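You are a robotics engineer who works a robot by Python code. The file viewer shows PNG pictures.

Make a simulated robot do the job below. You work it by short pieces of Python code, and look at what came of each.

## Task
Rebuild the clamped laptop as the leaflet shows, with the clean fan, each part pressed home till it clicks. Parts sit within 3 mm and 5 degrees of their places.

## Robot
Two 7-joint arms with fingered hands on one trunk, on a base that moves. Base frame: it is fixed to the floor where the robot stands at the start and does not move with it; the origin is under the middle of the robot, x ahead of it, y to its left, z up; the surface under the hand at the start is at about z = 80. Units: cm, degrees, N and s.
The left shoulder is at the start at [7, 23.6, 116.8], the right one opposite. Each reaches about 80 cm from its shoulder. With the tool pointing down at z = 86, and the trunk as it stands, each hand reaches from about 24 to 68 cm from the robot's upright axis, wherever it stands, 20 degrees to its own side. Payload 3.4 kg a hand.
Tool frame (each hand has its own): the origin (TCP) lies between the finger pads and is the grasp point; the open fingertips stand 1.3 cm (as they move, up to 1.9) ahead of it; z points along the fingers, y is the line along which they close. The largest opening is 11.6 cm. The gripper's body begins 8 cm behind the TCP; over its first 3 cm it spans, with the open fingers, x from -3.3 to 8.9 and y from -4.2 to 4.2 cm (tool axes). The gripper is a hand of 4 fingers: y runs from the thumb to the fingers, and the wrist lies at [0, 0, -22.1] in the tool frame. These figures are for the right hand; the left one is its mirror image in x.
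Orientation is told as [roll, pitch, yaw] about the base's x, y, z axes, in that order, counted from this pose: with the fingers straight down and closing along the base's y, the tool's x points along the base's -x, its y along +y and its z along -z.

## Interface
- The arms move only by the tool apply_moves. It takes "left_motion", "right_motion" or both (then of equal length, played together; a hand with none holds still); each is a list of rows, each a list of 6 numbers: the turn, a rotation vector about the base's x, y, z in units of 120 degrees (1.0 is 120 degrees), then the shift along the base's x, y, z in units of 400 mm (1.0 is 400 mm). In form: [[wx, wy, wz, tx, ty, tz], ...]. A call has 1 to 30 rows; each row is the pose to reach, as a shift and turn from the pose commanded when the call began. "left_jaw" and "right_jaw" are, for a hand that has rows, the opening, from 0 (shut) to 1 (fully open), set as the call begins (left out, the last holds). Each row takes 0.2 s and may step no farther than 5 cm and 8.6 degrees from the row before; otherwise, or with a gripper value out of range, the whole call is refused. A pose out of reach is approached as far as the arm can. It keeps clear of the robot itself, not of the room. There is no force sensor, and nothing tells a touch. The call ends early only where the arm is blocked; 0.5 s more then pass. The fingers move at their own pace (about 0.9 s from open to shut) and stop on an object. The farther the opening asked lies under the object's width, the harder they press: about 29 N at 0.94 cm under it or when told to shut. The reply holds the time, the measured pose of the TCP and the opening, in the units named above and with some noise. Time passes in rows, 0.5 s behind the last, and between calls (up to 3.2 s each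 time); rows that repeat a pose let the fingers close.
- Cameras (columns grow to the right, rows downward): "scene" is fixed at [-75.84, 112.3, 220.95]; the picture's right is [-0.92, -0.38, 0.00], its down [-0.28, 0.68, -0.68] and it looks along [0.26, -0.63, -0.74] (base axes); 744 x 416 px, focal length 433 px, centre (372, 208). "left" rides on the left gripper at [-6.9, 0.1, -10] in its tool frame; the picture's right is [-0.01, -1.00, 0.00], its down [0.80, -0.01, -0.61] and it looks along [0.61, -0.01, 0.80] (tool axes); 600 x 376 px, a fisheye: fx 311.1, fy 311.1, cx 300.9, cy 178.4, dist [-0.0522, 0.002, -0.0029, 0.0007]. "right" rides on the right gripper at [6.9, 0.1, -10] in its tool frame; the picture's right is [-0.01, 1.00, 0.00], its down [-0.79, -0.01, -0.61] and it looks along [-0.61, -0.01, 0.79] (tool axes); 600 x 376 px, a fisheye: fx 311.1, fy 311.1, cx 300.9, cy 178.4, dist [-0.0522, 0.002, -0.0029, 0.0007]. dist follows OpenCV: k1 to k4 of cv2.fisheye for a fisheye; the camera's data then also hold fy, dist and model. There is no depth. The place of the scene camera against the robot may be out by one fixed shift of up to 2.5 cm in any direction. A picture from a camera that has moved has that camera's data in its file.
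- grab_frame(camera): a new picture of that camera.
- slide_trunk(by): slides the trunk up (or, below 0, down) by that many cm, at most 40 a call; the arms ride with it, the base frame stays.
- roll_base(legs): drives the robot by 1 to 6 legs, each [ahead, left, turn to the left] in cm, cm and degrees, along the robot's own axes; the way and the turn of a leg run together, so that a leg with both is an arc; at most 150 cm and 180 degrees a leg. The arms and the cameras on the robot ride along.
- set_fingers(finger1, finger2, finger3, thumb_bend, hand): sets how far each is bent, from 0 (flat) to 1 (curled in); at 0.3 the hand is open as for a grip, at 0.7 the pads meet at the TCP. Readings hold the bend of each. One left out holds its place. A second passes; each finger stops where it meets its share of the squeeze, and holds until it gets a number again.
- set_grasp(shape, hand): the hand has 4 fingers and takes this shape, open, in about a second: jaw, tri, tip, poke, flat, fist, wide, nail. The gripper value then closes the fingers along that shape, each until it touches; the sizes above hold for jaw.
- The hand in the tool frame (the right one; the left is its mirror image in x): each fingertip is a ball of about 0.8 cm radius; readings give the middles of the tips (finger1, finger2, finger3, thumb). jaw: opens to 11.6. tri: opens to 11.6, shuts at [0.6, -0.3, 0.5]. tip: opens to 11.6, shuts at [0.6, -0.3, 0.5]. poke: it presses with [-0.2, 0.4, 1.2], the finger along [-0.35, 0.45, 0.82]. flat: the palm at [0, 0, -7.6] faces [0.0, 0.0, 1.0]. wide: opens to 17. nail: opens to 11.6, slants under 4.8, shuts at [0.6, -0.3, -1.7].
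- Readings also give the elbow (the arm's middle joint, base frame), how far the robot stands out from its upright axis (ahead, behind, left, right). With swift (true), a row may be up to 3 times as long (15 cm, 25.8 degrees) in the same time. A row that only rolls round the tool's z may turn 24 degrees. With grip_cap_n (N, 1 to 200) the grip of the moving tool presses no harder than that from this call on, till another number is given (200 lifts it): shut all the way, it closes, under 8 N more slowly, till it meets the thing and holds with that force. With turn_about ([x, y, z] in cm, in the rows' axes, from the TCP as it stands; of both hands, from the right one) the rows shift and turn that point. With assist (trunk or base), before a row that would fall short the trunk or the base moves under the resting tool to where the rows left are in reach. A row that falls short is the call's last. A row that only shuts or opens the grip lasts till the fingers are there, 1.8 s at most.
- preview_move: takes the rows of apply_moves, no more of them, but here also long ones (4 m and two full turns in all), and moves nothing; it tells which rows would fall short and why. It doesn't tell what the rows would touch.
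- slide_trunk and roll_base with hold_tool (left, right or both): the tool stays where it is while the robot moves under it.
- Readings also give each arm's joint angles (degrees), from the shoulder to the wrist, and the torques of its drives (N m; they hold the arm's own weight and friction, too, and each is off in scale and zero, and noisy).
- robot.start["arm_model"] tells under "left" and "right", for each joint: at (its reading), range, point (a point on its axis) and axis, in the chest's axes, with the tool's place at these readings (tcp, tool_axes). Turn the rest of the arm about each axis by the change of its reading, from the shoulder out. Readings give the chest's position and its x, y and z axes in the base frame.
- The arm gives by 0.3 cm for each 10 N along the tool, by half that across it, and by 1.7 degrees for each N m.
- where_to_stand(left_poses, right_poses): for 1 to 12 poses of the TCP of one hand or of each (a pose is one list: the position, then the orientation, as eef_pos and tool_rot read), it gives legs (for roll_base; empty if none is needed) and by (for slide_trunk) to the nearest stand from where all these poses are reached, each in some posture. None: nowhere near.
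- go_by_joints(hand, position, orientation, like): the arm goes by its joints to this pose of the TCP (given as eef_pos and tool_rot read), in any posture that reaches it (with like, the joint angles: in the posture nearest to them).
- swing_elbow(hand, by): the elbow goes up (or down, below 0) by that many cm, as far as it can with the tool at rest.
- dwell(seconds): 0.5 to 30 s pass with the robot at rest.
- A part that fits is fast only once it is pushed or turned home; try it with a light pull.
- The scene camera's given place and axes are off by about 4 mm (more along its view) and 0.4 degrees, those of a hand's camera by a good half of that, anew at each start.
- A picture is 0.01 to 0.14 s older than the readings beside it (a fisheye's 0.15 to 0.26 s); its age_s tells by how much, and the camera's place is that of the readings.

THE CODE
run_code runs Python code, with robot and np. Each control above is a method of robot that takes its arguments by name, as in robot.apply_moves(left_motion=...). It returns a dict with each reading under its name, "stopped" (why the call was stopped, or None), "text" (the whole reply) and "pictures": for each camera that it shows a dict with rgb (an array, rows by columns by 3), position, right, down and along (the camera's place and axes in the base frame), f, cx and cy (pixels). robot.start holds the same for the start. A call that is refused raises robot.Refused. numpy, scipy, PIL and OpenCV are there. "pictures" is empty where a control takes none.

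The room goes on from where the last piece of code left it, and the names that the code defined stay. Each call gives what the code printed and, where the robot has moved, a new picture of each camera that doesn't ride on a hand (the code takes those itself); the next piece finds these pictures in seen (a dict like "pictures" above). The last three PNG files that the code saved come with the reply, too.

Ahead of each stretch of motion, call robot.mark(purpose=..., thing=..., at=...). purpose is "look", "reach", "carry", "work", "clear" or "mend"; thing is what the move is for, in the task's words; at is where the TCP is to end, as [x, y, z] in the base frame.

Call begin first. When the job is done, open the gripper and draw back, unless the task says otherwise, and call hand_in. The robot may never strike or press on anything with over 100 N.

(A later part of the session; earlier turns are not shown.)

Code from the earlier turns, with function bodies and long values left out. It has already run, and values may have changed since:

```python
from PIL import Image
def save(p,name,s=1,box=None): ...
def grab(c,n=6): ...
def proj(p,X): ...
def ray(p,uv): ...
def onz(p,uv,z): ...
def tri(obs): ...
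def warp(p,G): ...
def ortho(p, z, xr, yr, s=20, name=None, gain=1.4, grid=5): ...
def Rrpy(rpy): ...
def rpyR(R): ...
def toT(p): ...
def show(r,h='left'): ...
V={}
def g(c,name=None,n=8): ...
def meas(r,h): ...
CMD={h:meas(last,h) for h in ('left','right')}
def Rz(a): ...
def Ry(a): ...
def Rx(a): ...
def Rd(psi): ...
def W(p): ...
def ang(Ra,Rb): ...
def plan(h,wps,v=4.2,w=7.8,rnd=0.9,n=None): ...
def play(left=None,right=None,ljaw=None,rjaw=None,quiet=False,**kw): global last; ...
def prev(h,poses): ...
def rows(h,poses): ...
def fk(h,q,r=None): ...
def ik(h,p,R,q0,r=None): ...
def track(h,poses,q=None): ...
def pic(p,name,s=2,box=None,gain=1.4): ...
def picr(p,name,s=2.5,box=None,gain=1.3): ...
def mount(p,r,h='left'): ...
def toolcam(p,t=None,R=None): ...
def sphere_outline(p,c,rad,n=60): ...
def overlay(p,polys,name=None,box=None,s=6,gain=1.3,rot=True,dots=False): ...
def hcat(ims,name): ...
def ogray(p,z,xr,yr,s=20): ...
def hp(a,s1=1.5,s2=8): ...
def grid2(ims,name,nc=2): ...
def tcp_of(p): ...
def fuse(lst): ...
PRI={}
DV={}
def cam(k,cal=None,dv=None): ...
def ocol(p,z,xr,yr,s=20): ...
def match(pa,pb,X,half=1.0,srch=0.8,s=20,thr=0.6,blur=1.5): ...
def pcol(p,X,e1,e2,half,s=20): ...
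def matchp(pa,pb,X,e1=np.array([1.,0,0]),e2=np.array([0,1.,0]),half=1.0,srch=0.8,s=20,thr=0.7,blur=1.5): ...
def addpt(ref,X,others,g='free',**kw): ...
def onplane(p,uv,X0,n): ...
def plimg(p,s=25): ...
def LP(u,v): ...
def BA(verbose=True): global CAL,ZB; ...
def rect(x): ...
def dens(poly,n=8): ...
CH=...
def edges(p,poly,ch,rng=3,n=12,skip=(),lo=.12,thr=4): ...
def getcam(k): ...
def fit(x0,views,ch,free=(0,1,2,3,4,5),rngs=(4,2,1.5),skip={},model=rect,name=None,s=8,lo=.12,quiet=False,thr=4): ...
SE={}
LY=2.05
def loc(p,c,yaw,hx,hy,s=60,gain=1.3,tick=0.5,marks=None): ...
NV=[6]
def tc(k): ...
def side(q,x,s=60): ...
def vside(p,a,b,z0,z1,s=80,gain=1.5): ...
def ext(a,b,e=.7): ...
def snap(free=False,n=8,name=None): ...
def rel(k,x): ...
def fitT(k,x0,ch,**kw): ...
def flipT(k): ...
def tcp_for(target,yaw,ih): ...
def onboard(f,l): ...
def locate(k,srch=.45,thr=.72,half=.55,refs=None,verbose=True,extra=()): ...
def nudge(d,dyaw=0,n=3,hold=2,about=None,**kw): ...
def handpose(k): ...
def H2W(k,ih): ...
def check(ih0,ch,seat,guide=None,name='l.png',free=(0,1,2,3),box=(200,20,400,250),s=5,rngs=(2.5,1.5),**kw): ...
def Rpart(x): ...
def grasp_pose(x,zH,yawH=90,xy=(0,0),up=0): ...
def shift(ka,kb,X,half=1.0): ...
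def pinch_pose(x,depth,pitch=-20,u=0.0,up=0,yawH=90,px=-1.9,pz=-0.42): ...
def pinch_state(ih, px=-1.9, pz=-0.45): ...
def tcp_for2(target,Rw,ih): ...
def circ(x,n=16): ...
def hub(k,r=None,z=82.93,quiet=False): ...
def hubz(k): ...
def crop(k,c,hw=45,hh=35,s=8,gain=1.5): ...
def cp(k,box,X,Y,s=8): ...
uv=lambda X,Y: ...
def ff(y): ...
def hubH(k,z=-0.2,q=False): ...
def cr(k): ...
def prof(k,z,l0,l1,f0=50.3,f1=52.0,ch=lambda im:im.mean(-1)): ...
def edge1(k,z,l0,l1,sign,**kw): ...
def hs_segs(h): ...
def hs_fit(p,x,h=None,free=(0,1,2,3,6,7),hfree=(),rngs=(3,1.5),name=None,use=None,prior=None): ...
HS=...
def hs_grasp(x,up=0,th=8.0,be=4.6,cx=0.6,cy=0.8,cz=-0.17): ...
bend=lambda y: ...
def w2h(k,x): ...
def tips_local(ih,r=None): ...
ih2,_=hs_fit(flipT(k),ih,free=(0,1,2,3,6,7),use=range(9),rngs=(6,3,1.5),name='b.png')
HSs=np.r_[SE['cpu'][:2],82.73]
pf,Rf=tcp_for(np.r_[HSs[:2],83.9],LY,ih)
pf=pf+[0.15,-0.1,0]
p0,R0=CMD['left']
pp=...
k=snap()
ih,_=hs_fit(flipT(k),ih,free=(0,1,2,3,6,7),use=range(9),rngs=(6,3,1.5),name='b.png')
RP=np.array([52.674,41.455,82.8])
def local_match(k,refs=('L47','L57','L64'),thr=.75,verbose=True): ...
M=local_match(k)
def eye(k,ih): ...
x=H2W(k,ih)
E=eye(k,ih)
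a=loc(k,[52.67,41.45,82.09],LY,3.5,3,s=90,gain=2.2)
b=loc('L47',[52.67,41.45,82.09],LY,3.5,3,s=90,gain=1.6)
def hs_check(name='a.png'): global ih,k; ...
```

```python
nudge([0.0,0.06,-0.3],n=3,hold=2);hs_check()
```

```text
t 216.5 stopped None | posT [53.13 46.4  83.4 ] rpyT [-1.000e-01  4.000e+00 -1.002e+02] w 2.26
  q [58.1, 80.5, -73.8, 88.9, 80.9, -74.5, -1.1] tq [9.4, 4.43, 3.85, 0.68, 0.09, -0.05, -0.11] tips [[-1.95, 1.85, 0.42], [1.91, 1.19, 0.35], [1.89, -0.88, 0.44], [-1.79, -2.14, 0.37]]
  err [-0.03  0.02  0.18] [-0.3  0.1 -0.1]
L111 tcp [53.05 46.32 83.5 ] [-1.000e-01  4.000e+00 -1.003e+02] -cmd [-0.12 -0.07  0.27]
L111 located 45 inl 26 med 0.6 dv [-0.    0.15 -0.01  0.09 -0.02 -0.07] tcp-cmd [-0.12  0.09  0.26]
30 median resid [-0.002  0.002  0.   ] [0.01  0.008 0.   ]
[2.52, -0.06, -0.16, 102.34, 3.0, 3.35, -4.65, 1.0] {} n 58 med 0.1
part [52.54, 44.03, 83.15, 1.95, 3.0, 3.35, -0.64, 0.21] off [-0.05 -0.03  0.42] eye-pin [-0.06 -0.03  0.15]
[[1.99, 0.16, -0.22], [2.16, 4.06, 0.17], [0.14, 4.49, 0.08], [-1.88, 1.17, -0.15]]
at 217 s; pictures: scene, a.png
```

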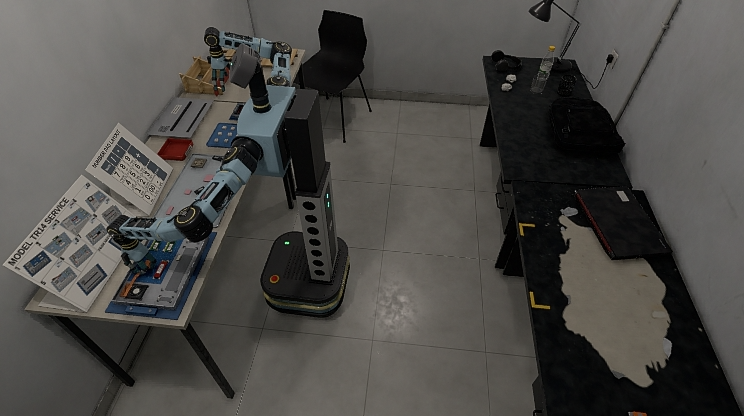

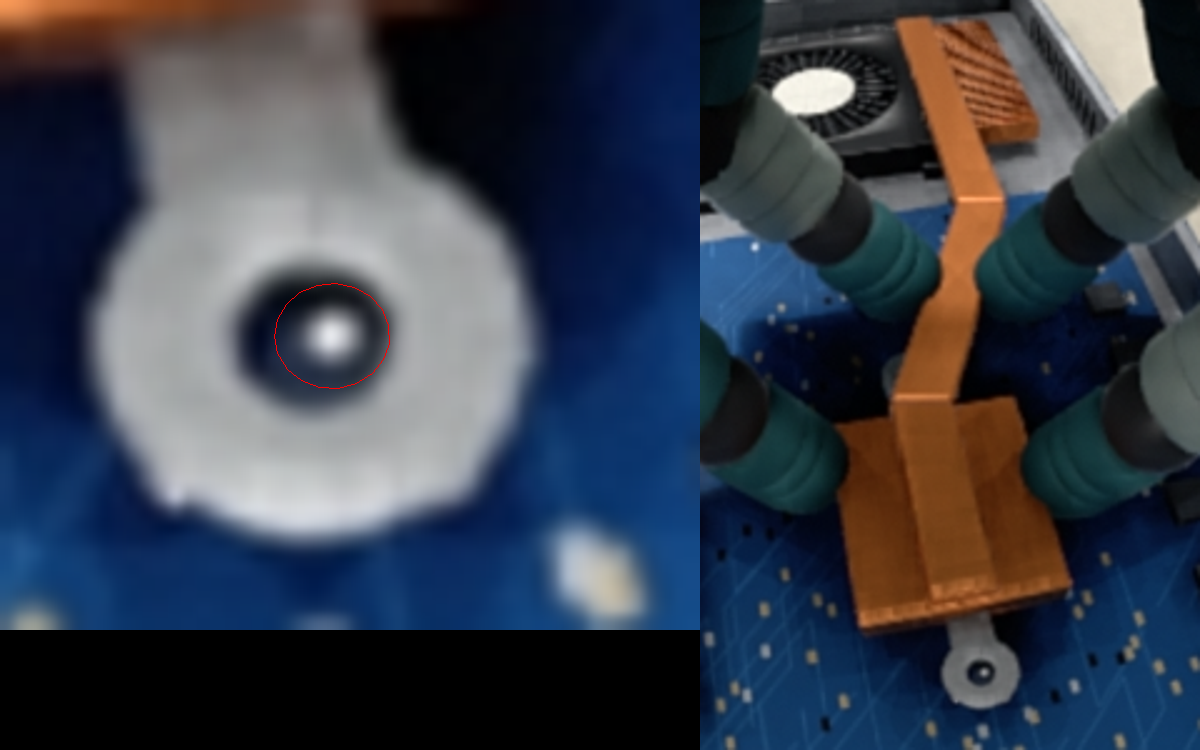

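```python
nudge([0.03,0.0,-0.06],n=1,hold=0,quiet=True)
play(left=[CMD['left']]*3,ljaw=0.31)
ih=ih+[0,0,-0.2,0,0,0,0,0];hs_check()
```

```text
t 218.6 stopped None | posT [53.14 46.35 83.37] rpyT [-1.000e-01  4.100e+00 -1.003e+02] w 3.03
  q [58.1, 80.4, -73.8, 88.8, 80.8, -74.6, -1.1] tq [9.04, 4.99, 3.23, 0.75, 0.08, -0.12, -0.12] tips [[-1.88, 2.09, 0.37], [1.87, 1.64, 0.4], [1.83, -1.6, 0.32], [-1.81, -2.45, 0.37]]
  err [-0.05 -0.04  0.21] [-0.2  0.  -0.2]
L112 tcp [53.04 46.27 83.47] [-1.000e-01  4.100e+00 -1.003e+02] -cmd [-0.15 -0.11  0.31]
L112 located 44 inl 30 med 0.41 dv [ 0.05  0.14 -0.04  0.36 -0.02 -0.03] tcp-cmd [-0.1   0.03  0.27]
31 median resid [-0.001  0.002  0.   ] [0.01  0.007 0.   ]
[2.47, -0.13, -0.22, 102.52, 3.0, 3.35, -4.49, 0.77] {} n 61 med 0.09
part [52.52, 44.04, 83.03, 2.13, 3.0, 3.35, -0.14, 0.0] off [-0.06 -0.02  0.3 ] eye-pin [-0.06 -0.02  0.  ]
[[2.3, 0.1, -0.11], [2.67, 3.85, 0.16], [-0.51, 4.51, 0.25], [-2.12, 1.15, -0.09]]
at 219 s; pictures: scene, a.png
```

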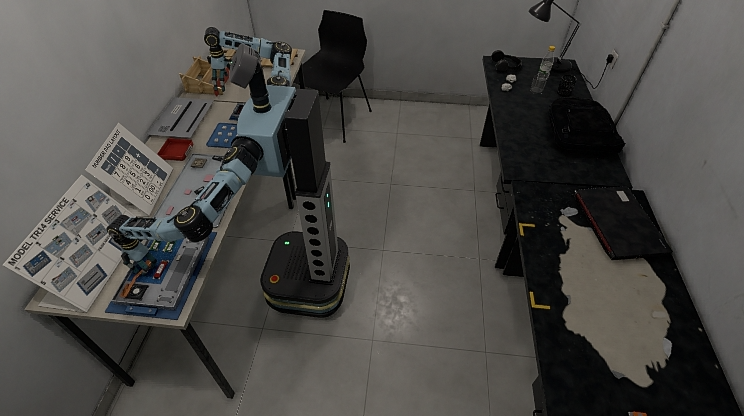

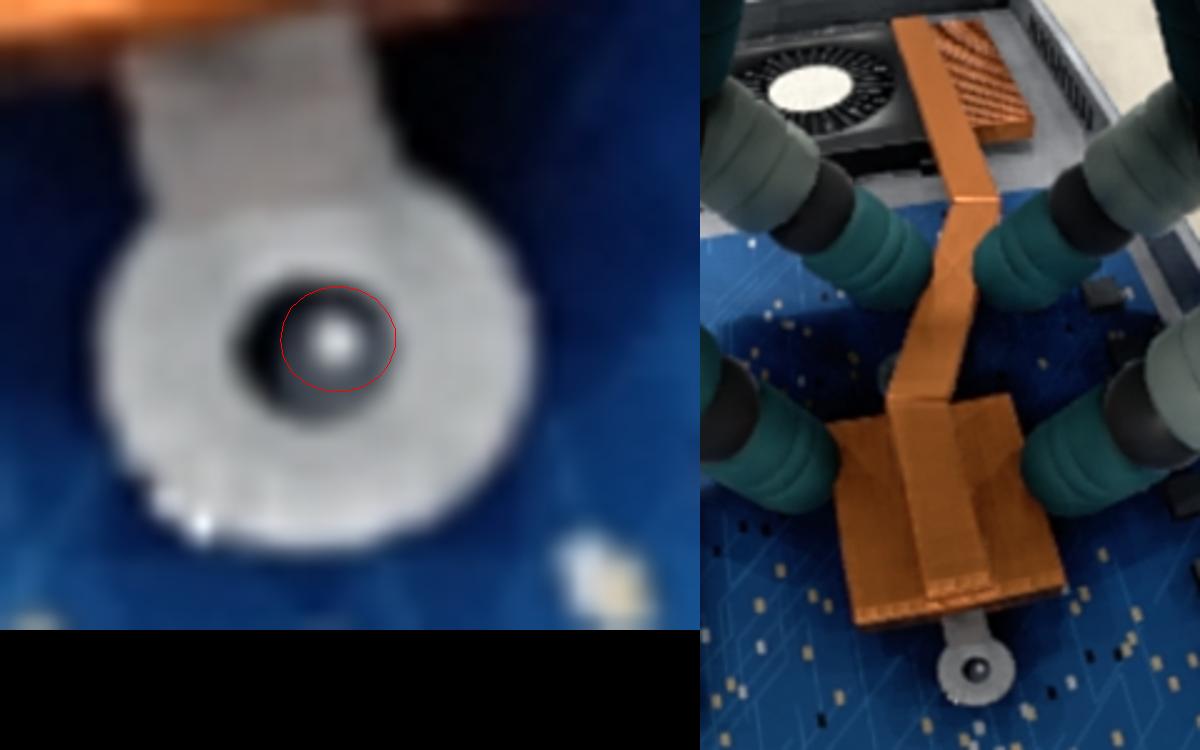

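```python
robot.mark(purpose='work',thing='heat sink',at=W([52.8,45.2,84.3]))
xp=np.r_[HSs[:2],83.0,LY,3,3.35,0,0]
def hs_press(z): 
    p,R=hs_grasp(xp,0,th=9,be=0,cx=0,cy=-0.7,cz=0);return np.r_[p[:2]+[0.1,-0.05],z],R
p0,R0=CMD['left']
pp=plan('left',[(p0+[0,0,1.85],R0,1.0),(*hs_press(85.05),1.5)],rnd=0.5);play(left=pp,ljaw=0.33,quiet=True)
play(left=[hs_press(85.05)]*3,ljaw=0.0,grip_cap_n=30)
k0=k;ih=w2h(snap(),H2W(k,ih));k='L%d'%(NV[0]-1);DV[k]=DV[k0].copy();NV[0]+=0
hs_check()
```

```text
t 222.4 stopped None | posT [52.79 45.15 85.19] rpyT [ -0.3   0.1 -97. ] w 0.01
  q [59.0, 81.4, -71.9, 89.5, 85.5, -77.4, 0.7] tq [10.5, 4.95, 4.23, 0.94, 0.08, -0.01, -0.01] tips [[-1.86, 0.53, 0.42], [1.84, 0.52, 0.32], [1.9, -0.45, 0.38], [-1.8, -0.41, 0.29]]
  err [-0.15 -0.05  0.14] [ 0.1  0.3 -0. ]
L113 tcp [52.85 45.18 85.25] [ -0.2   0.1 -97. ] -cmd [-0.09 -0.02  0.2 ]
L114 tcp [52.85 45.18 85.25] [ -0.2   0.1 -97. ] -cmd [-0.09 -0.02  0.2 ]
L114 located 80 inl 66 med 0.3 dv [-0.04  0.04 -0.01  0.07 -0.28 -0.24] tcp-cmd [-0.12  0.02  0.19]
54 median resid [-0.     0.002  0.   ] [0.005 0.007 0.   ]
[1.07, -0.16, -2.17, 99.05, 3.0, 3.35, -1.32, -1.45] {} n 45 med 0.09
part [52.53, 44.18, 83.06, 1.78, 3.0, 3.35, -1.17, -1.53] off [-0.06  0.12  0.33] eye-pin [-0.05 -0.03  0.09]
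[[0.6, -0.93, 1.72], [1.17, 2.73, 1.89], [0.22, 2.94, 1.85], [-0.32, -0.72, 1.87]]
at 222 s; pictures: scene, a.png
```

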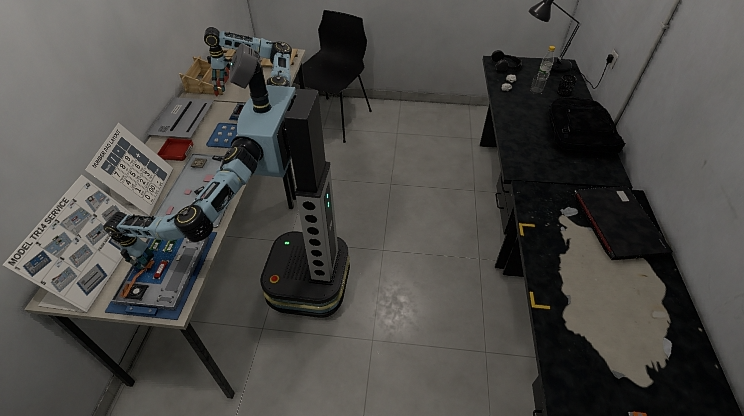

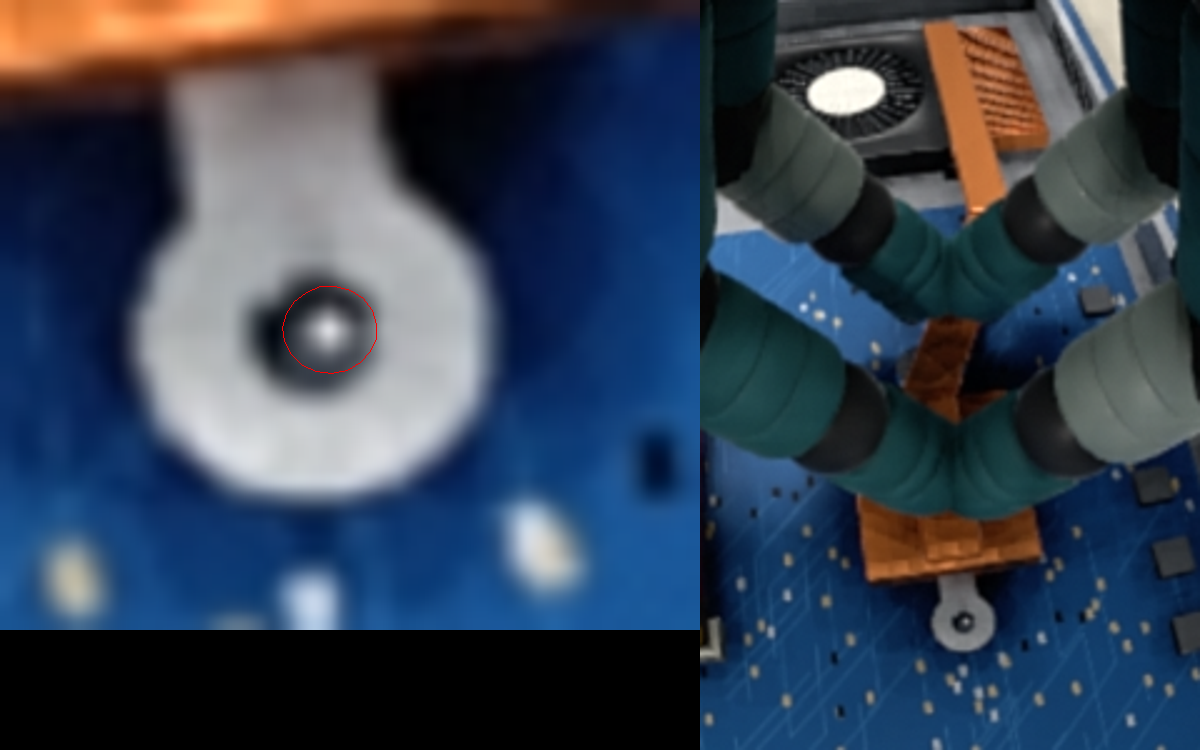

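```python
play(left=[hs_press(z) for z in(84.7,84.4,84.15,83.9,83.6,83.3,83.05,82.95,82.95)])
ih=ih+[0,0,0.65,0,0,0,0,0];hs_check()
```

```text
t 224.5 stopped None | posT [52.89 45.26 84.22] rpyT [  0.2   0.6 -97.1] w 0.01
  q [57.8, 80.3, -72.3, 88.1, 84.7, -75.6, 0.3] tq [-2.54, 0.45, -2.18, 0.79, 0.69, 0.2, 0.03] tips [[-1.99, 0.57, 0.44], [1.84, 0.52, 0.32], [1.83, -0.34, 0.29], [-1.8, -0.3, 0.28]]
  err [-0.05  0.06  1.27] [ 0.6 -0.3 -0.2]
L115 tcp [52.87 45.17 84.24] [  0.2   0.6 -97.1] -cmd [-0.07 -0.03  1.29]
L115 located 77 inl 61 med 0.29 dv [-0.02  0.07  0.04 -0.07 -0.09 -0.14] tcp-cmd [-0.09  0.03  1.34]
55 median resid [-0.002  0.     0.   ] [0.005 0.006 0.   ]
[1.05, -0.15, -1.44, 99.15, 3.0, 3.35, -1.07, -1.99] {} n 44 med 0.08
part [52.57, 44.22, 82.83, 1.87, 3.0, 3.35, -0.58, -2.38] off [-0.01  0.16  0.1 ] eye-pin [-0.   -0.   -0.17]
[[0.6, -1.06, 0.96], [1.16, 2.72, 1.13], [0.31, 2.85, 1.2], [-0.23, -0.74, 1.16]]
at 224 s; pictures: scene, a.png
```

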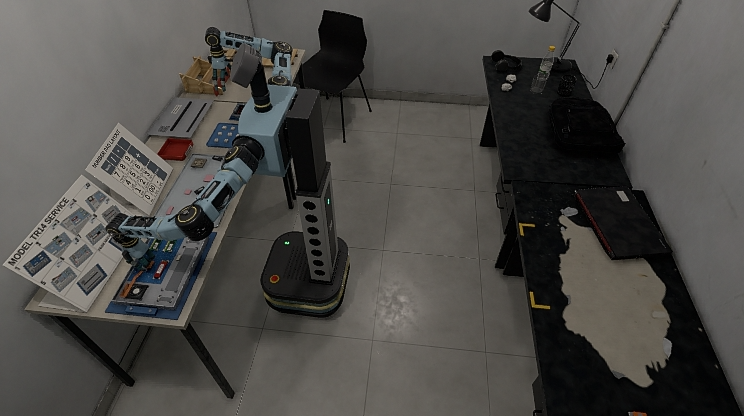

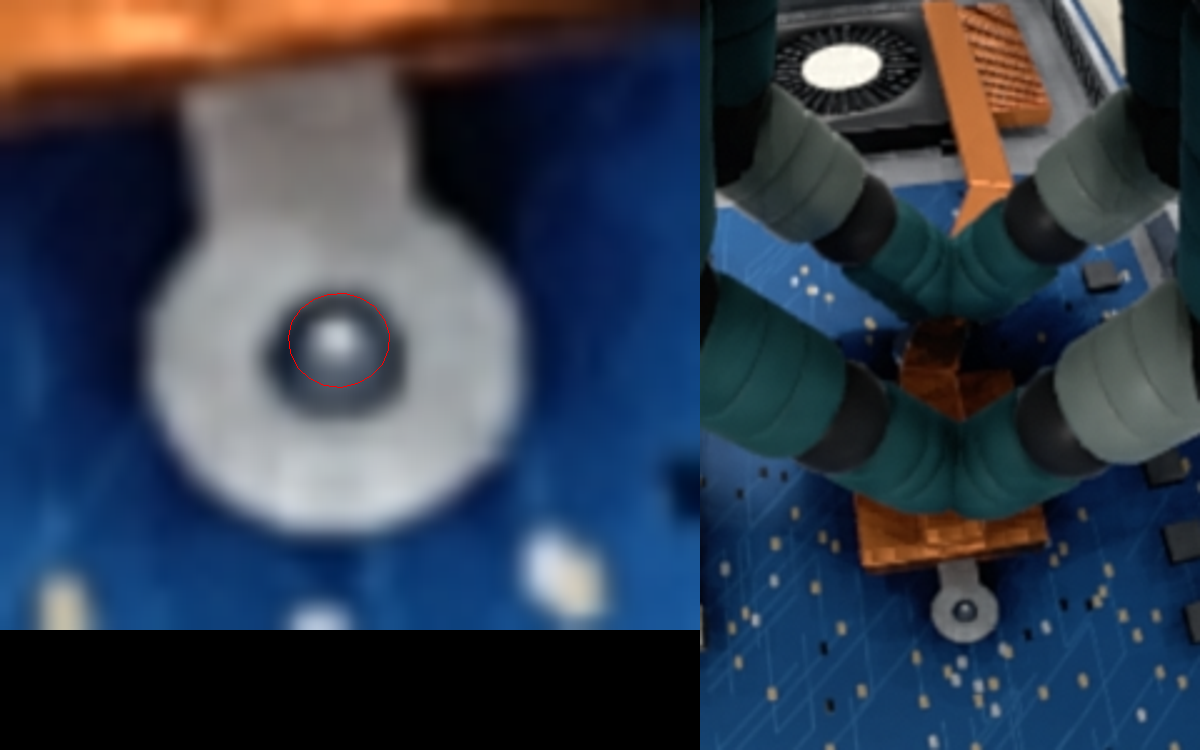

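```python
xh=np.r_[HSs[:2],82.75,LY,3,3.35,0,0]
def hs_p2(z):
    p,R=hs_grasp(xh,0,th=12,be=0,cx=0.1,cy=0.75,cz=0);return np.r_[p[:2]+[0.1,-0.05],z],R
play(left=[hs_press(z) for z in(83.6,84.2,84.5)],quiet=True)
pp=plan('left',[(*hs_p2(84.55),1.0),(*hs_p2(83.3),0.7)],rnd=0.5);play(left=pp+[pp[-1]],ljaw=0.32)
play(left=[CMD['left']]*6,ljaw=0.0,grip_cap_n=5)
k0=k;kk=snap();DV[kk]=DV[k0].copy();k=kk;ih=w2h(k,xh);hs_check('a.png')
nudge([0,0,0.3],n=2,hold=2);hs_check('b.png')
```

```text
t 227.4 stopped None | posT [53.19 46.65 83.55] rpyT [  0.5   0.2 -99.7] w 3.7
  q [56.9, 80.2, -71.9, 85.3, 85.5, -74.6, -5.1] tq [8.5, 4.61, 2.98, 1.21, 0.25, -0.09, 0.01] tips [[-1.9, 2.7, 0.51], [1.92, 2.68, 0.41], [1.93, -2.62, 0.47], [-1.86, -2.69, 0.51]]
  err [0.11 0.01 0.25] [ 0.1 -0.5  0.2]
t 229.3 stopped None | posT [53.2  46.63 83.38] rpyT [  0.2   0.2 -99.8] w 2.34
  q [56.9, 80.0, -71.9, 85.1, 85.6, -74.7, -5.3] tq [10.12, 5.76, 4.15, 0.48, 0.06, -0.29, -0.11] tips [[-1.94, 1.81, 0.44], [1.88, 1.25, 0.5], [1.89, -0.96, 0.34], [-1.87, -2.37, 0.41]]
  err [ 0.12 -0.    0.08] [ 0.2 -0.2  0.1]
L116 tcp [53.14 46.61 83.43] [  0.2   0.1 -99.8] -cmd [ 0.06 -0.03  0.13]
L117 tcp [53.14 46.61 83.43] [  0.2   0.1 -99.8] -cmd [ 0.06 -0.03  0.13]
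L117 located 46 inl 26 med 0.6 dv [-0.02  0.09  0.03  0.03 -0.03 -0.  ] tcp-cmd [0.04 0.06 0.15]
33 median resid [-0.006  0.     0.   ] [0.024 0.01  0.   ]
[2.51, -0.05, -0.93, 102.21, 3.0, 3.35, 1.17, 0.16] {} n 62 med 0.12
part [52.65, 44.23, 82.51, 2.38, 3.0, 3.35, 1.27, -0.06] off [ 0.07  0.17 -0.22] eye-pin [ 0.04  0.03 -0.58]
[[1.93, 0.18, 0.5], [2.19, 4.03, 0.36], [0.04, 4.51, 0.5], [-2.14, 1.13, 0.5]]
t 230.5 stopped None | posT [53.22 46.75 83.62] rpyT [  0.2  -0.  -99.9] w 2.21
  q [57.0, 80.4, -71.8, 85.4, 85.8, -74.9, -5.4] tq [9.7, 6.61, 3.39, 0.22, -0.06, -0.86, -0.01] tips [[-1.84, 1.69, 0.36], [1.88, 1.25, 0.5], [1.89, -0.96, 0.34], [-1.94, -2.16, 0.37]]
  err [0.14 0.12 0.02] [-0.  -0.2  0. ]
L118 tcp [53.19 46.69 83.67] [  0.3  -0.  -99.9] -cmd [0.1  0.05 0.07]
L118 located 44 inl 24 med 0.85 dv [-0.09  0.02 -0.02  0.03 -0.05 -0.1 ] tcp-cmd [0.02 0.07 0.06]
35 median resid [-0.006  0.002  0.   ] [0.02  0.009 0.   ]
[2.53, -0.02, -1.11, 102.27, 3.0, 3.35, 1.16, -0.35] {} n 59 med 0.12
part [52.65, 44.22, 82.55, 2.24, 3.0, 3.35, 1.09, -0.63] off [ 0.06  0.16 -0.18] eye-pin [ 0.03  0.03 -0.53]
[[1.82, 0.33, 0.73], [2.18, 4.05, 0.52], [0.02, 4.53, 0.68], [-1.96, 1.05, 0.73]]
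at 231 s; pictures: scene, a.png, b.png
```

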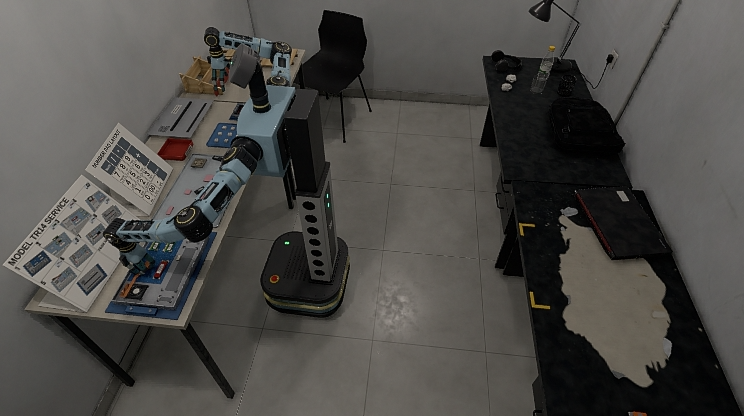

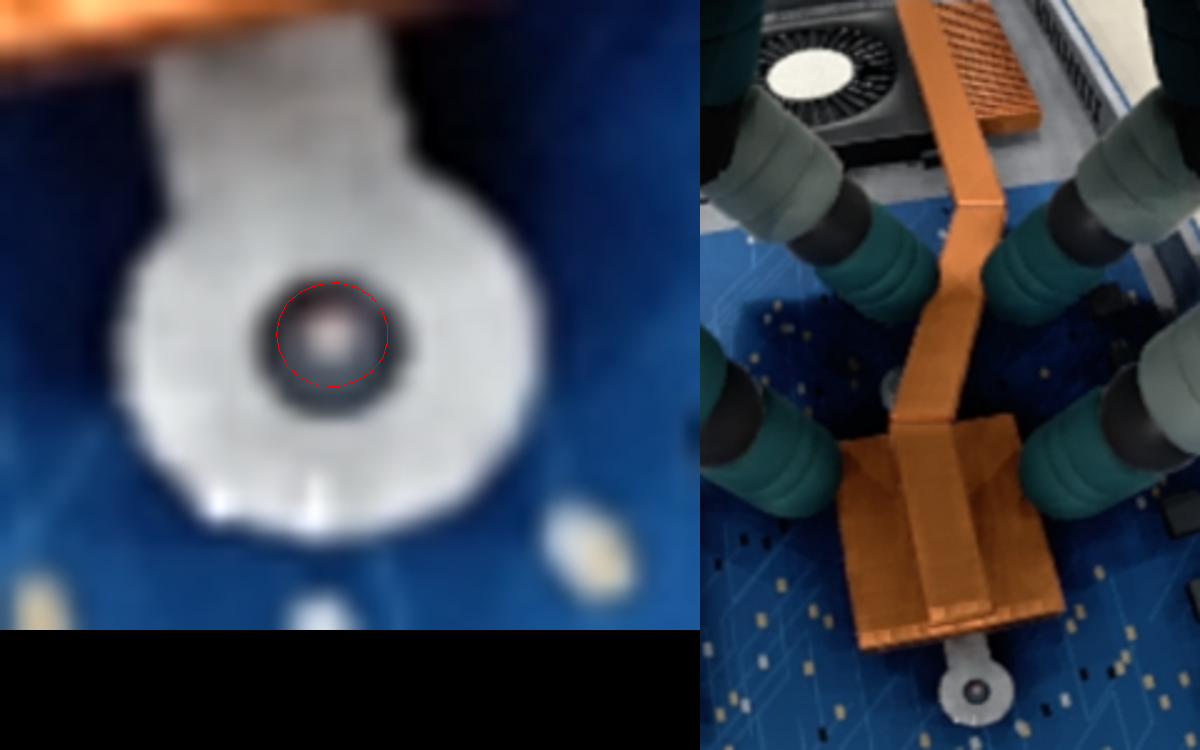

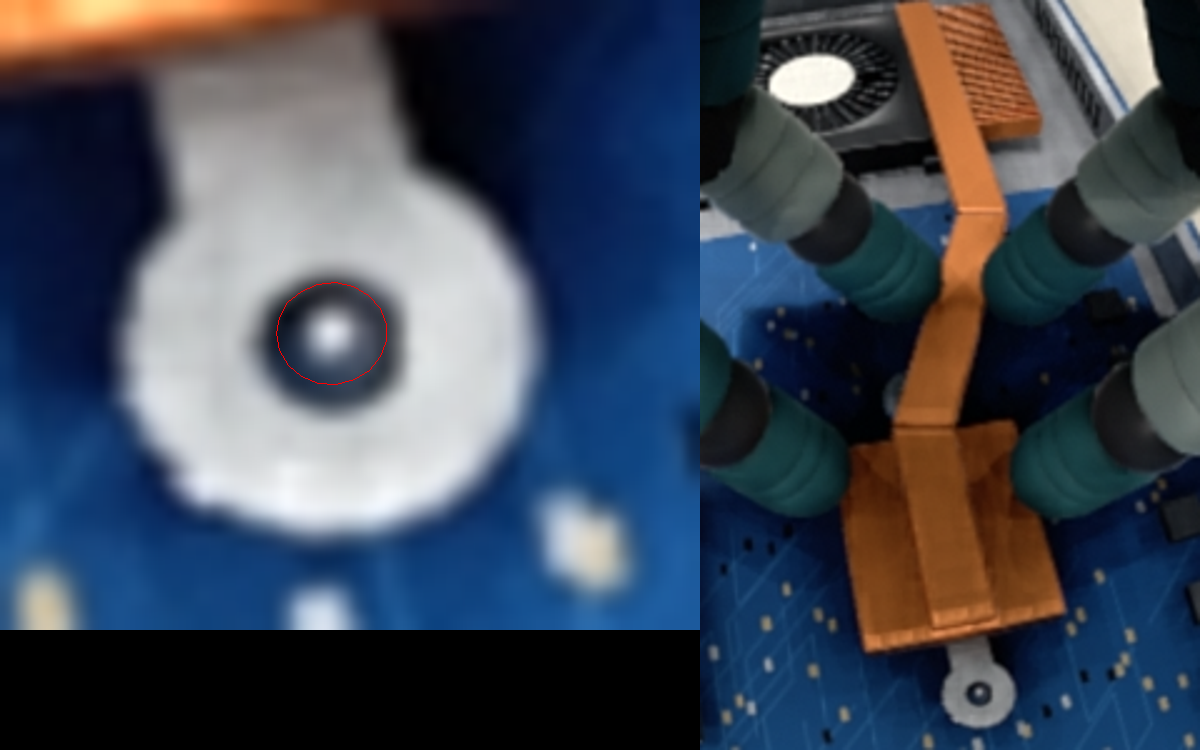

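```python
def vis(X,lim=30,vmax=312):
    out=[]
    for kk in PRI:
        p=cam(kk);u=proj(p,np.array(X));d=np.linalg.norm(p['position']-X)
        if 15<u[0]<585 and 10<u[1]<vmax and d<lim:out.append((kk,round(d,1),np.round(u).astype(int).tolist()))
    return sorted(out,key=lambda a:a[1])
print(vis([50.8,1.5,81.3])[:30]);print(vis([51.5,-20,81.3],40)[:30]);print(vis([39.55,56.95,82])[:20]);print(vis([40.5,30.3,82])[:30])
grid2([loc(kk,[50.8,1.5,81.3],51.5,3.2,2.2,s=90,gain=3) for kk in ['L96','L101','L49']]+[loc(kk,[51.5,-20,81.3],180,3.2,2.2,s=90,gain=3) for kk in ['L5','L1','L0']],'a.png',3)
```

```text
[('L102', np.float64(11.7), [418, 26]), ('L103', np.float64(11.7), [418, 28]), ('L105', np.float64(11.8), [421, 26]), ('L106', np.float64(11.8), [422, 29]), ('L107', np.float64(11.8), [416, 25]), ('L104', np.float64(12.7), [414, 19]), ('L108', np.float64(12.8), [408, 15]), ('L101', np.float64(13.0), [411, 15]), ('L97', np.float64(13.3), [418, 120]), ('L100', np.float64(13.3), [418, 121]), ('L98', np.float64(13.4), [420, 119]), ('L99', np.float64(13.4), [420, 119]), ('L51', np.float64(14.2), [196, 133]), ('L52', np.float64(14.2), [199, 132]), ('L53', np.float64(14.2), [199, 132]), ('L54', np.float64(14.6), [198, 129]), ('L55', np.float64(14.6), [198, 129]), ('L96', np.float64(14.6), [408, 100]), ('L82', np.float64(14.9), [404, 102]), ('L10', np.float64(15.3), [502, 202]), ('L16', np.float64(15.3), [513, 195]), ('L17', np.float64(15.3), [513, 195]), ('L7', np.float64(15.4), [501, 200]), ('L8', np.float64(15.4), [501, 200]), ('L9', np.float64(15.4), [503, 200]), ('L11', np.float64(15.4), [504, 202]), ('L14', np.float64(15.4), [513, 195]), ('L15', np.float64(15.4), [513, 195]), ('L56', np.float64(15.6), [206, 127]), ('L50', np.float64(15.9), [203, 126])]
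[('L38', np.float64(16.3), [252, 285]), ('L43', np.float64(17.3), [257, 250]), ('L39', np.float64(17.6), [257, 252]), ('L40', np.float64(17.6), [257, 252]), ('L42', np.float64(17.9), [258, 237]), ('L37', np.float64(18.3), [261, 236]), ('L44', np.float64(18.5), [260, 227]), ('L45', np.float64(18.5), [260, 227]), ('L46', np.float64(18.5), [260, 227]), ('L41', np.float64(19.0), [260, 224]), ('L31', np.float64(20.7), [397, 309]), ('L27', np.float64(21.3), [390, 288]), ('L5', np.float64(32.2), [138, 123])]
[('L78', np.float64(18.3), [505, 171]), ('L74', np.float64(18.4), [503, 171]), ('L79', np.float64(18.4), [504, 171]), ('L73', np.float64(18.5), [501, 169]), ('L75', np.float64(18.5), [503, 172]), ('L76', np.float64(18.5), [504, 172]), ('L90', np.float64(18.7), [502, 175]), ('L72', np.float64(18.8), [503, 169]), ('L77', np.float64(18.8), [498, 166]), ('L80', np.float64(18.8), [499, 164]), ('L89', np.float64(18.8), [501, 173]), ('L91', np.float64(18.9), [496, 168]), ('L71', np.float64(19.0), [497, 164]), ('L93', np.float64(19.0), [497, 170]), ('L88', np.float64(19.1), [496, 172]), ('L92', np.float64(19.2), [493, 163]), ('L83', np.float64(19.3), [492, 154]), ('L94', np.float64(19.3), [497, 165]), ('L81', np.float64(20.0), [485, 148]), ('L95', np.float64(20.6), [481, 145])]
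[('L35', np.float64(14.1), [497, 110]), ('L34', np.float64(14.2), [495, 110]), ('L36', np.float64(14.2), [495, 109]), ('L33', np.float64(14.5), [492, 108]), ('L32', np.float64(14.8), [484, 94]), ('L25', np.float64(17.8), [577, 125]), ('L24', np.float64(17.9), [575, 121]), ('L23', np.float64(18.0), [572, 122]), ('L87', np.float64(18.0), [562, 11]), ('L26', np.float64(18.1), [575, 120]), ('L20', np.float64(18.3), [562, 107]), ('L21', np.float64(18.3), [570, 120]), ('L22', np.float64(18.3), [570, 120]), ('L19', np.float64(18.4), [561, 110]), ('L2', np.float64(28.3), [374, 17])]
at 231 s; pictures: a.png
```

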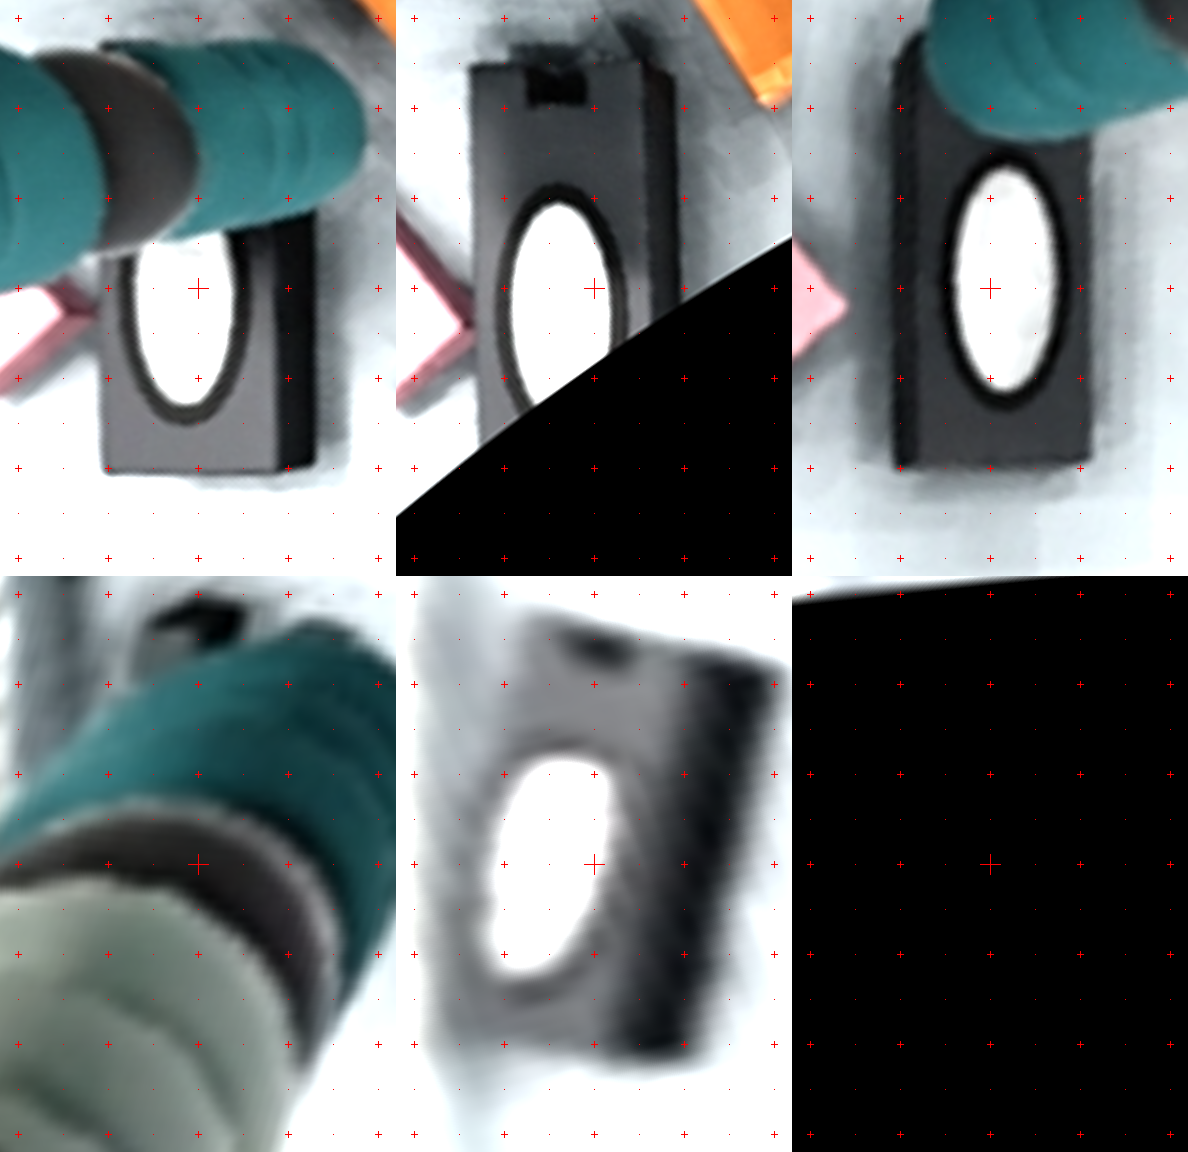

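```python
grid2([loc(kk,[51.5,-20,81.4],170,3.4,3,s=70,gain=2.5) for kk in ['L38','L41','L31']]+[loc(kk,[50.8,1.5,81.4],51.5,3.4,3,s=70,gain=2.5) for kk in ['L69','L51','L10']],'a.png',3)
grid2([loc(kk,np.r_[SE['spkL'][:2],z],LY,3.4,3.5,s=65,gain=1.6) for kk,z in [('L83',81.93),('L95',82.28),('L4',81.93)]]+[loc(kk,np.r_[SE['spkR'][:2],z],LY,3.4,3.5,s=65,gain=1.6) for kk,z in [('L35',81.93),('L32',82.28),('L4',81.93)]],'b.png',3)
```

```text
at 231 s; pictures: a.png, b.png
```

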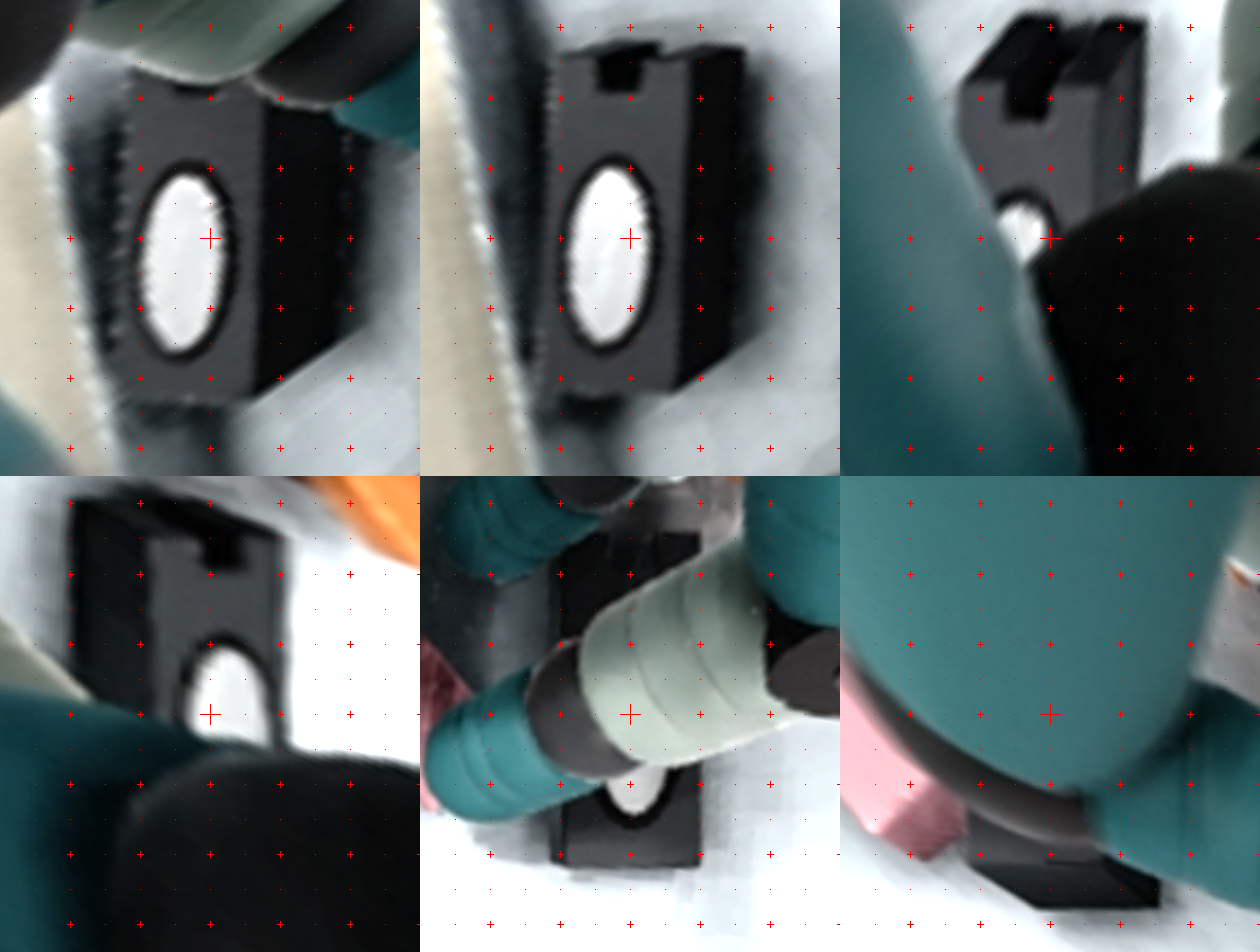

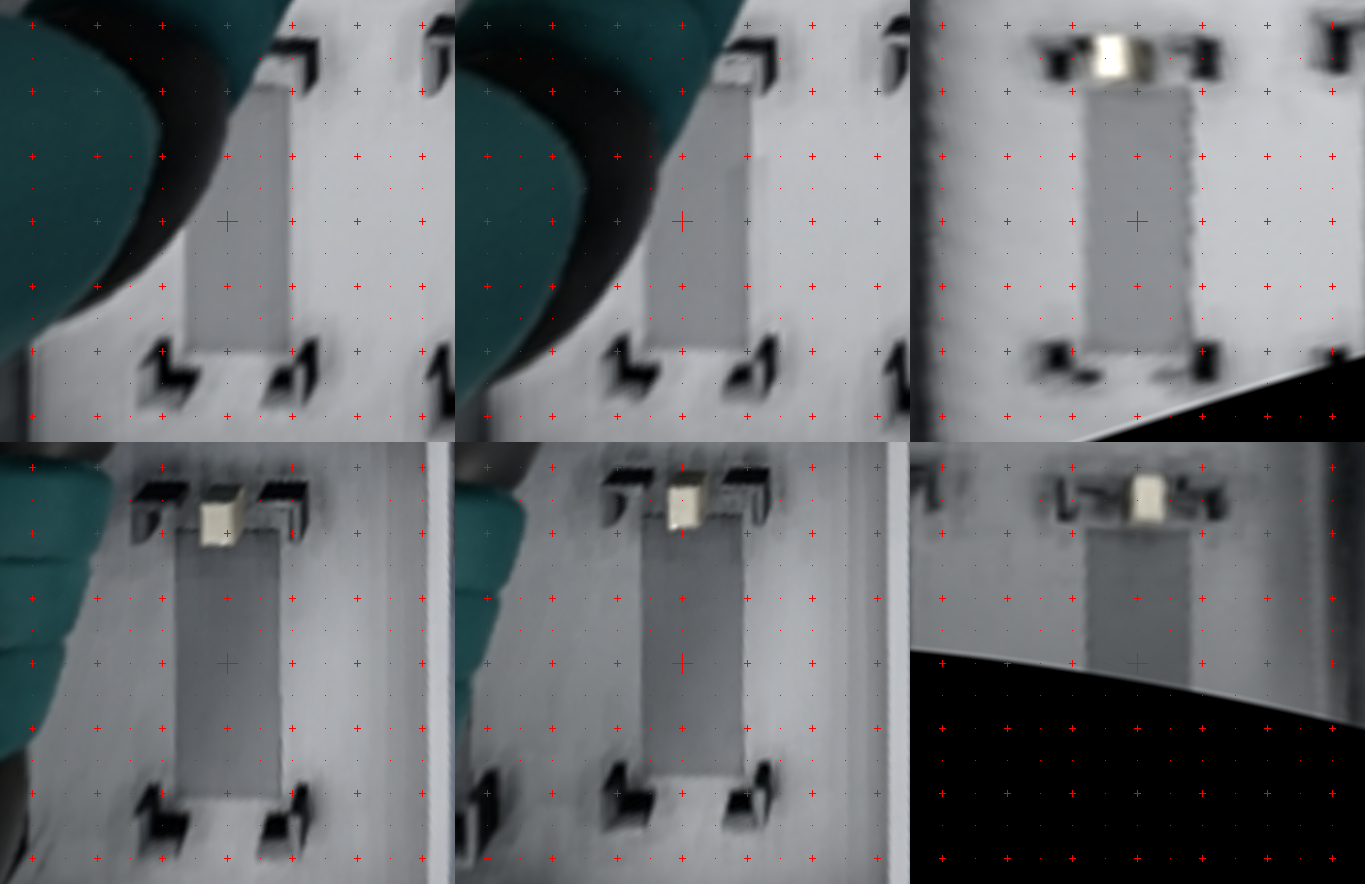

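```python
def lp(k,c,yaw,hx,hy,s,X,Y):  # pixel in a loc() picture -> observation
    P=np.array(c)+Rz(yaw)@np.array([hx-Y/s,hy-X/s,0]);return (cam(k),proj(cam(k),P))
c2=[51.5,-20,81.4]
o38=lambda X,Y:lp('L38',c2,170,3.4,3,70,X,Y);o41=lambda X,Y:lp('L41',c2,170,3.4,3,70,X-420,Y);o31=lambda X,Y:lp('L31',c2,170,3.4,3,70,X-840,Y)
print('notch-end right top',tri([o41(690,57),o31(1100,85)]))
print('notch-end left top',tri([o41(553,57),o31(963,83)]))
print('notch corner',tri([o41(641,92),o31(1047,121)]))
print('far right top',tri([o41(677,390),o38(252,395)]))
print('bottoms',onz(*o41(744,47),80.5),onz(*o31(1146,20),80.5),onz(*o31(1022,14),80.5))
def vert(o,ob,z0=80.5):
    b=onz(*ob,z0);p,u=o;d=ray(p,u);t=np.dot(b[:2]-p['position'][:2],d[:2])/np.dot(d[:2],d[:2]);return p['position']+t*d
print('vert',vert(o41(690,57),o41(744,47)),vert(o31(1100,85),o31(1146,20)),vert(o31(963,83),o31(1022,14)))
c1=[50.8,1.5,81.4];o69=lambda X,Y:lp('L69',c1,51.5,3.4,3,70,X,Y-476);o10=lambda X,Y:lp('L10',c1,51.5,3.4,3,70,X-840,Y-476)
print('vert1',vert(o69(155,538),o69(72,500)),vert(o10(970,862),o10(1030,906)))
a=vside('L41',[56,-21.6],[46,-21.6],80,82.5,s=100,gain=2.5)
grid2([ortho(cam(kk),z,(46,57),(-25,-16),s=55,gain=2.2,grid=1) for kk,z in[('L41',81.45),('L38',81.45),('L41',80.5),('L27',81.45)]],'a.png',2)
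```

```text
notch-end right top (array([ 49.06896574, -18.47297217,  81.75329553]), [array([-0.4,  1.1]), array([ 0.3, -1.1])])
notch-end left top (array([ 48.73765049, -20.36151773,  81.73394843]), [array([-0.4,  0.9]), array([ 0.3, -0.9])])
notch corner (array([ 49.43262579, -19.26741841,  81.73969106]), [array([-0.5,  1.4]), array([ 0.4, -1.3])])
far right top (array([ 53.68688313, -19.54237281,  81.56911793]), [array([0.2, 0. ]), array([-0.2, -0. ])])
bottoms [ 49.18356033 -18.70093092  80.5       ] [ 49.51905874 -18.92858997  80.5       ] [ 49.09450087 -20.80179513  80.5       ]
vert [ 49.10268929 -18.7095092   81.39715295] [ 49.50179314 -18.94638583  81.37020697] [ 49.08120398 -20.81302275  81.42274037]
vert1 [51.73487439  3.9881566  81.42284841] [48.56149916  0.63780298 81.33861315]
at 231 s; pictures: a.png
```

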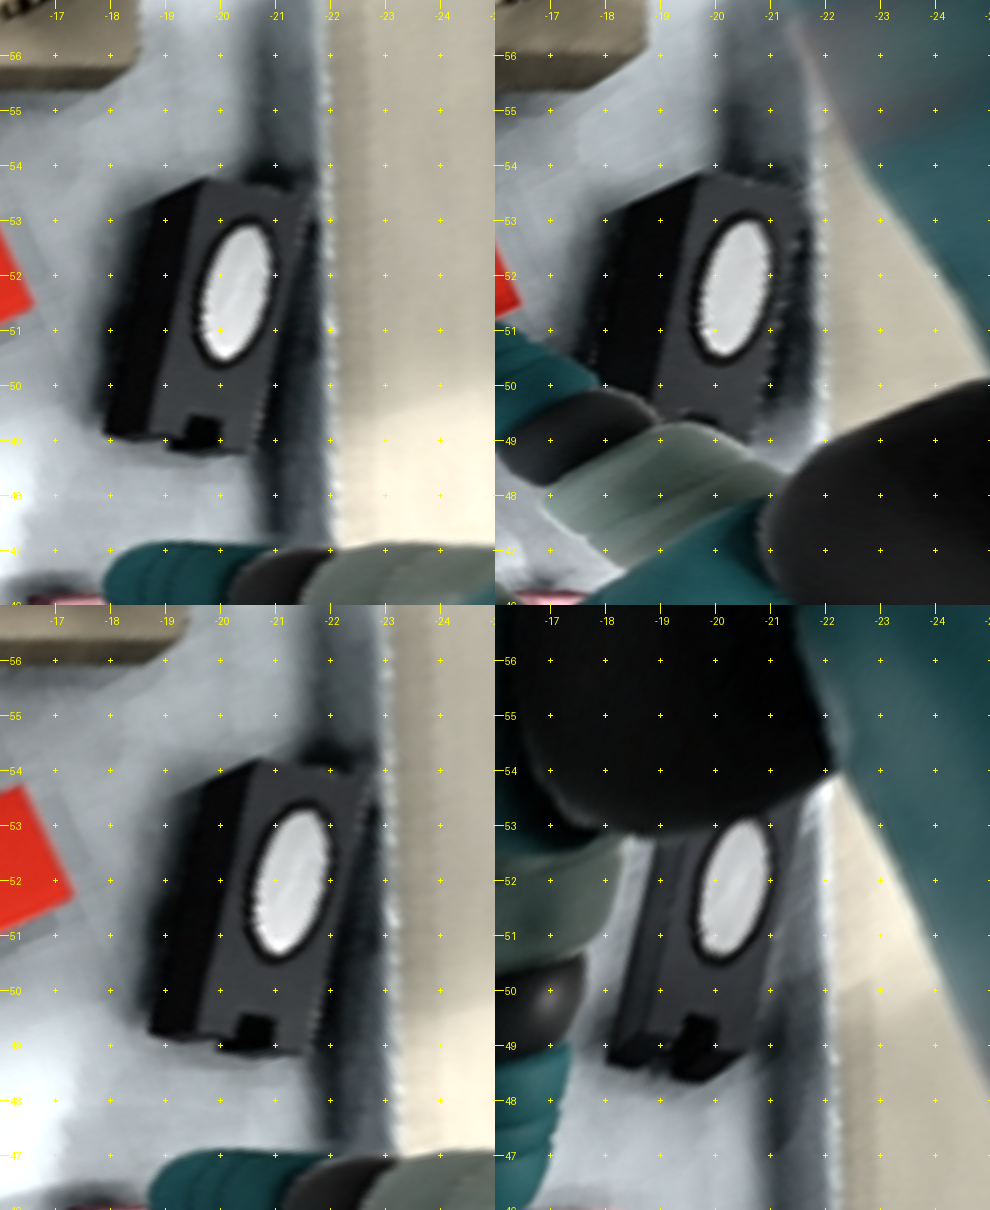

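```python
grid2([ortho(cam(kk),z,(45,56),(-3,8),s=60,gain=2.2,grid=1) for kk,z in[('L108',81.1),('L108',81.4),('L101',81.1),('L96',81.4)]],'a.png',2)
ortho(cam('L41'),80.3,(42,62),(-34,-14),s=35,gain=1.5,grid=2,name='b.png')
```

```text
at 231 s; pictures: a.png, b.png
```

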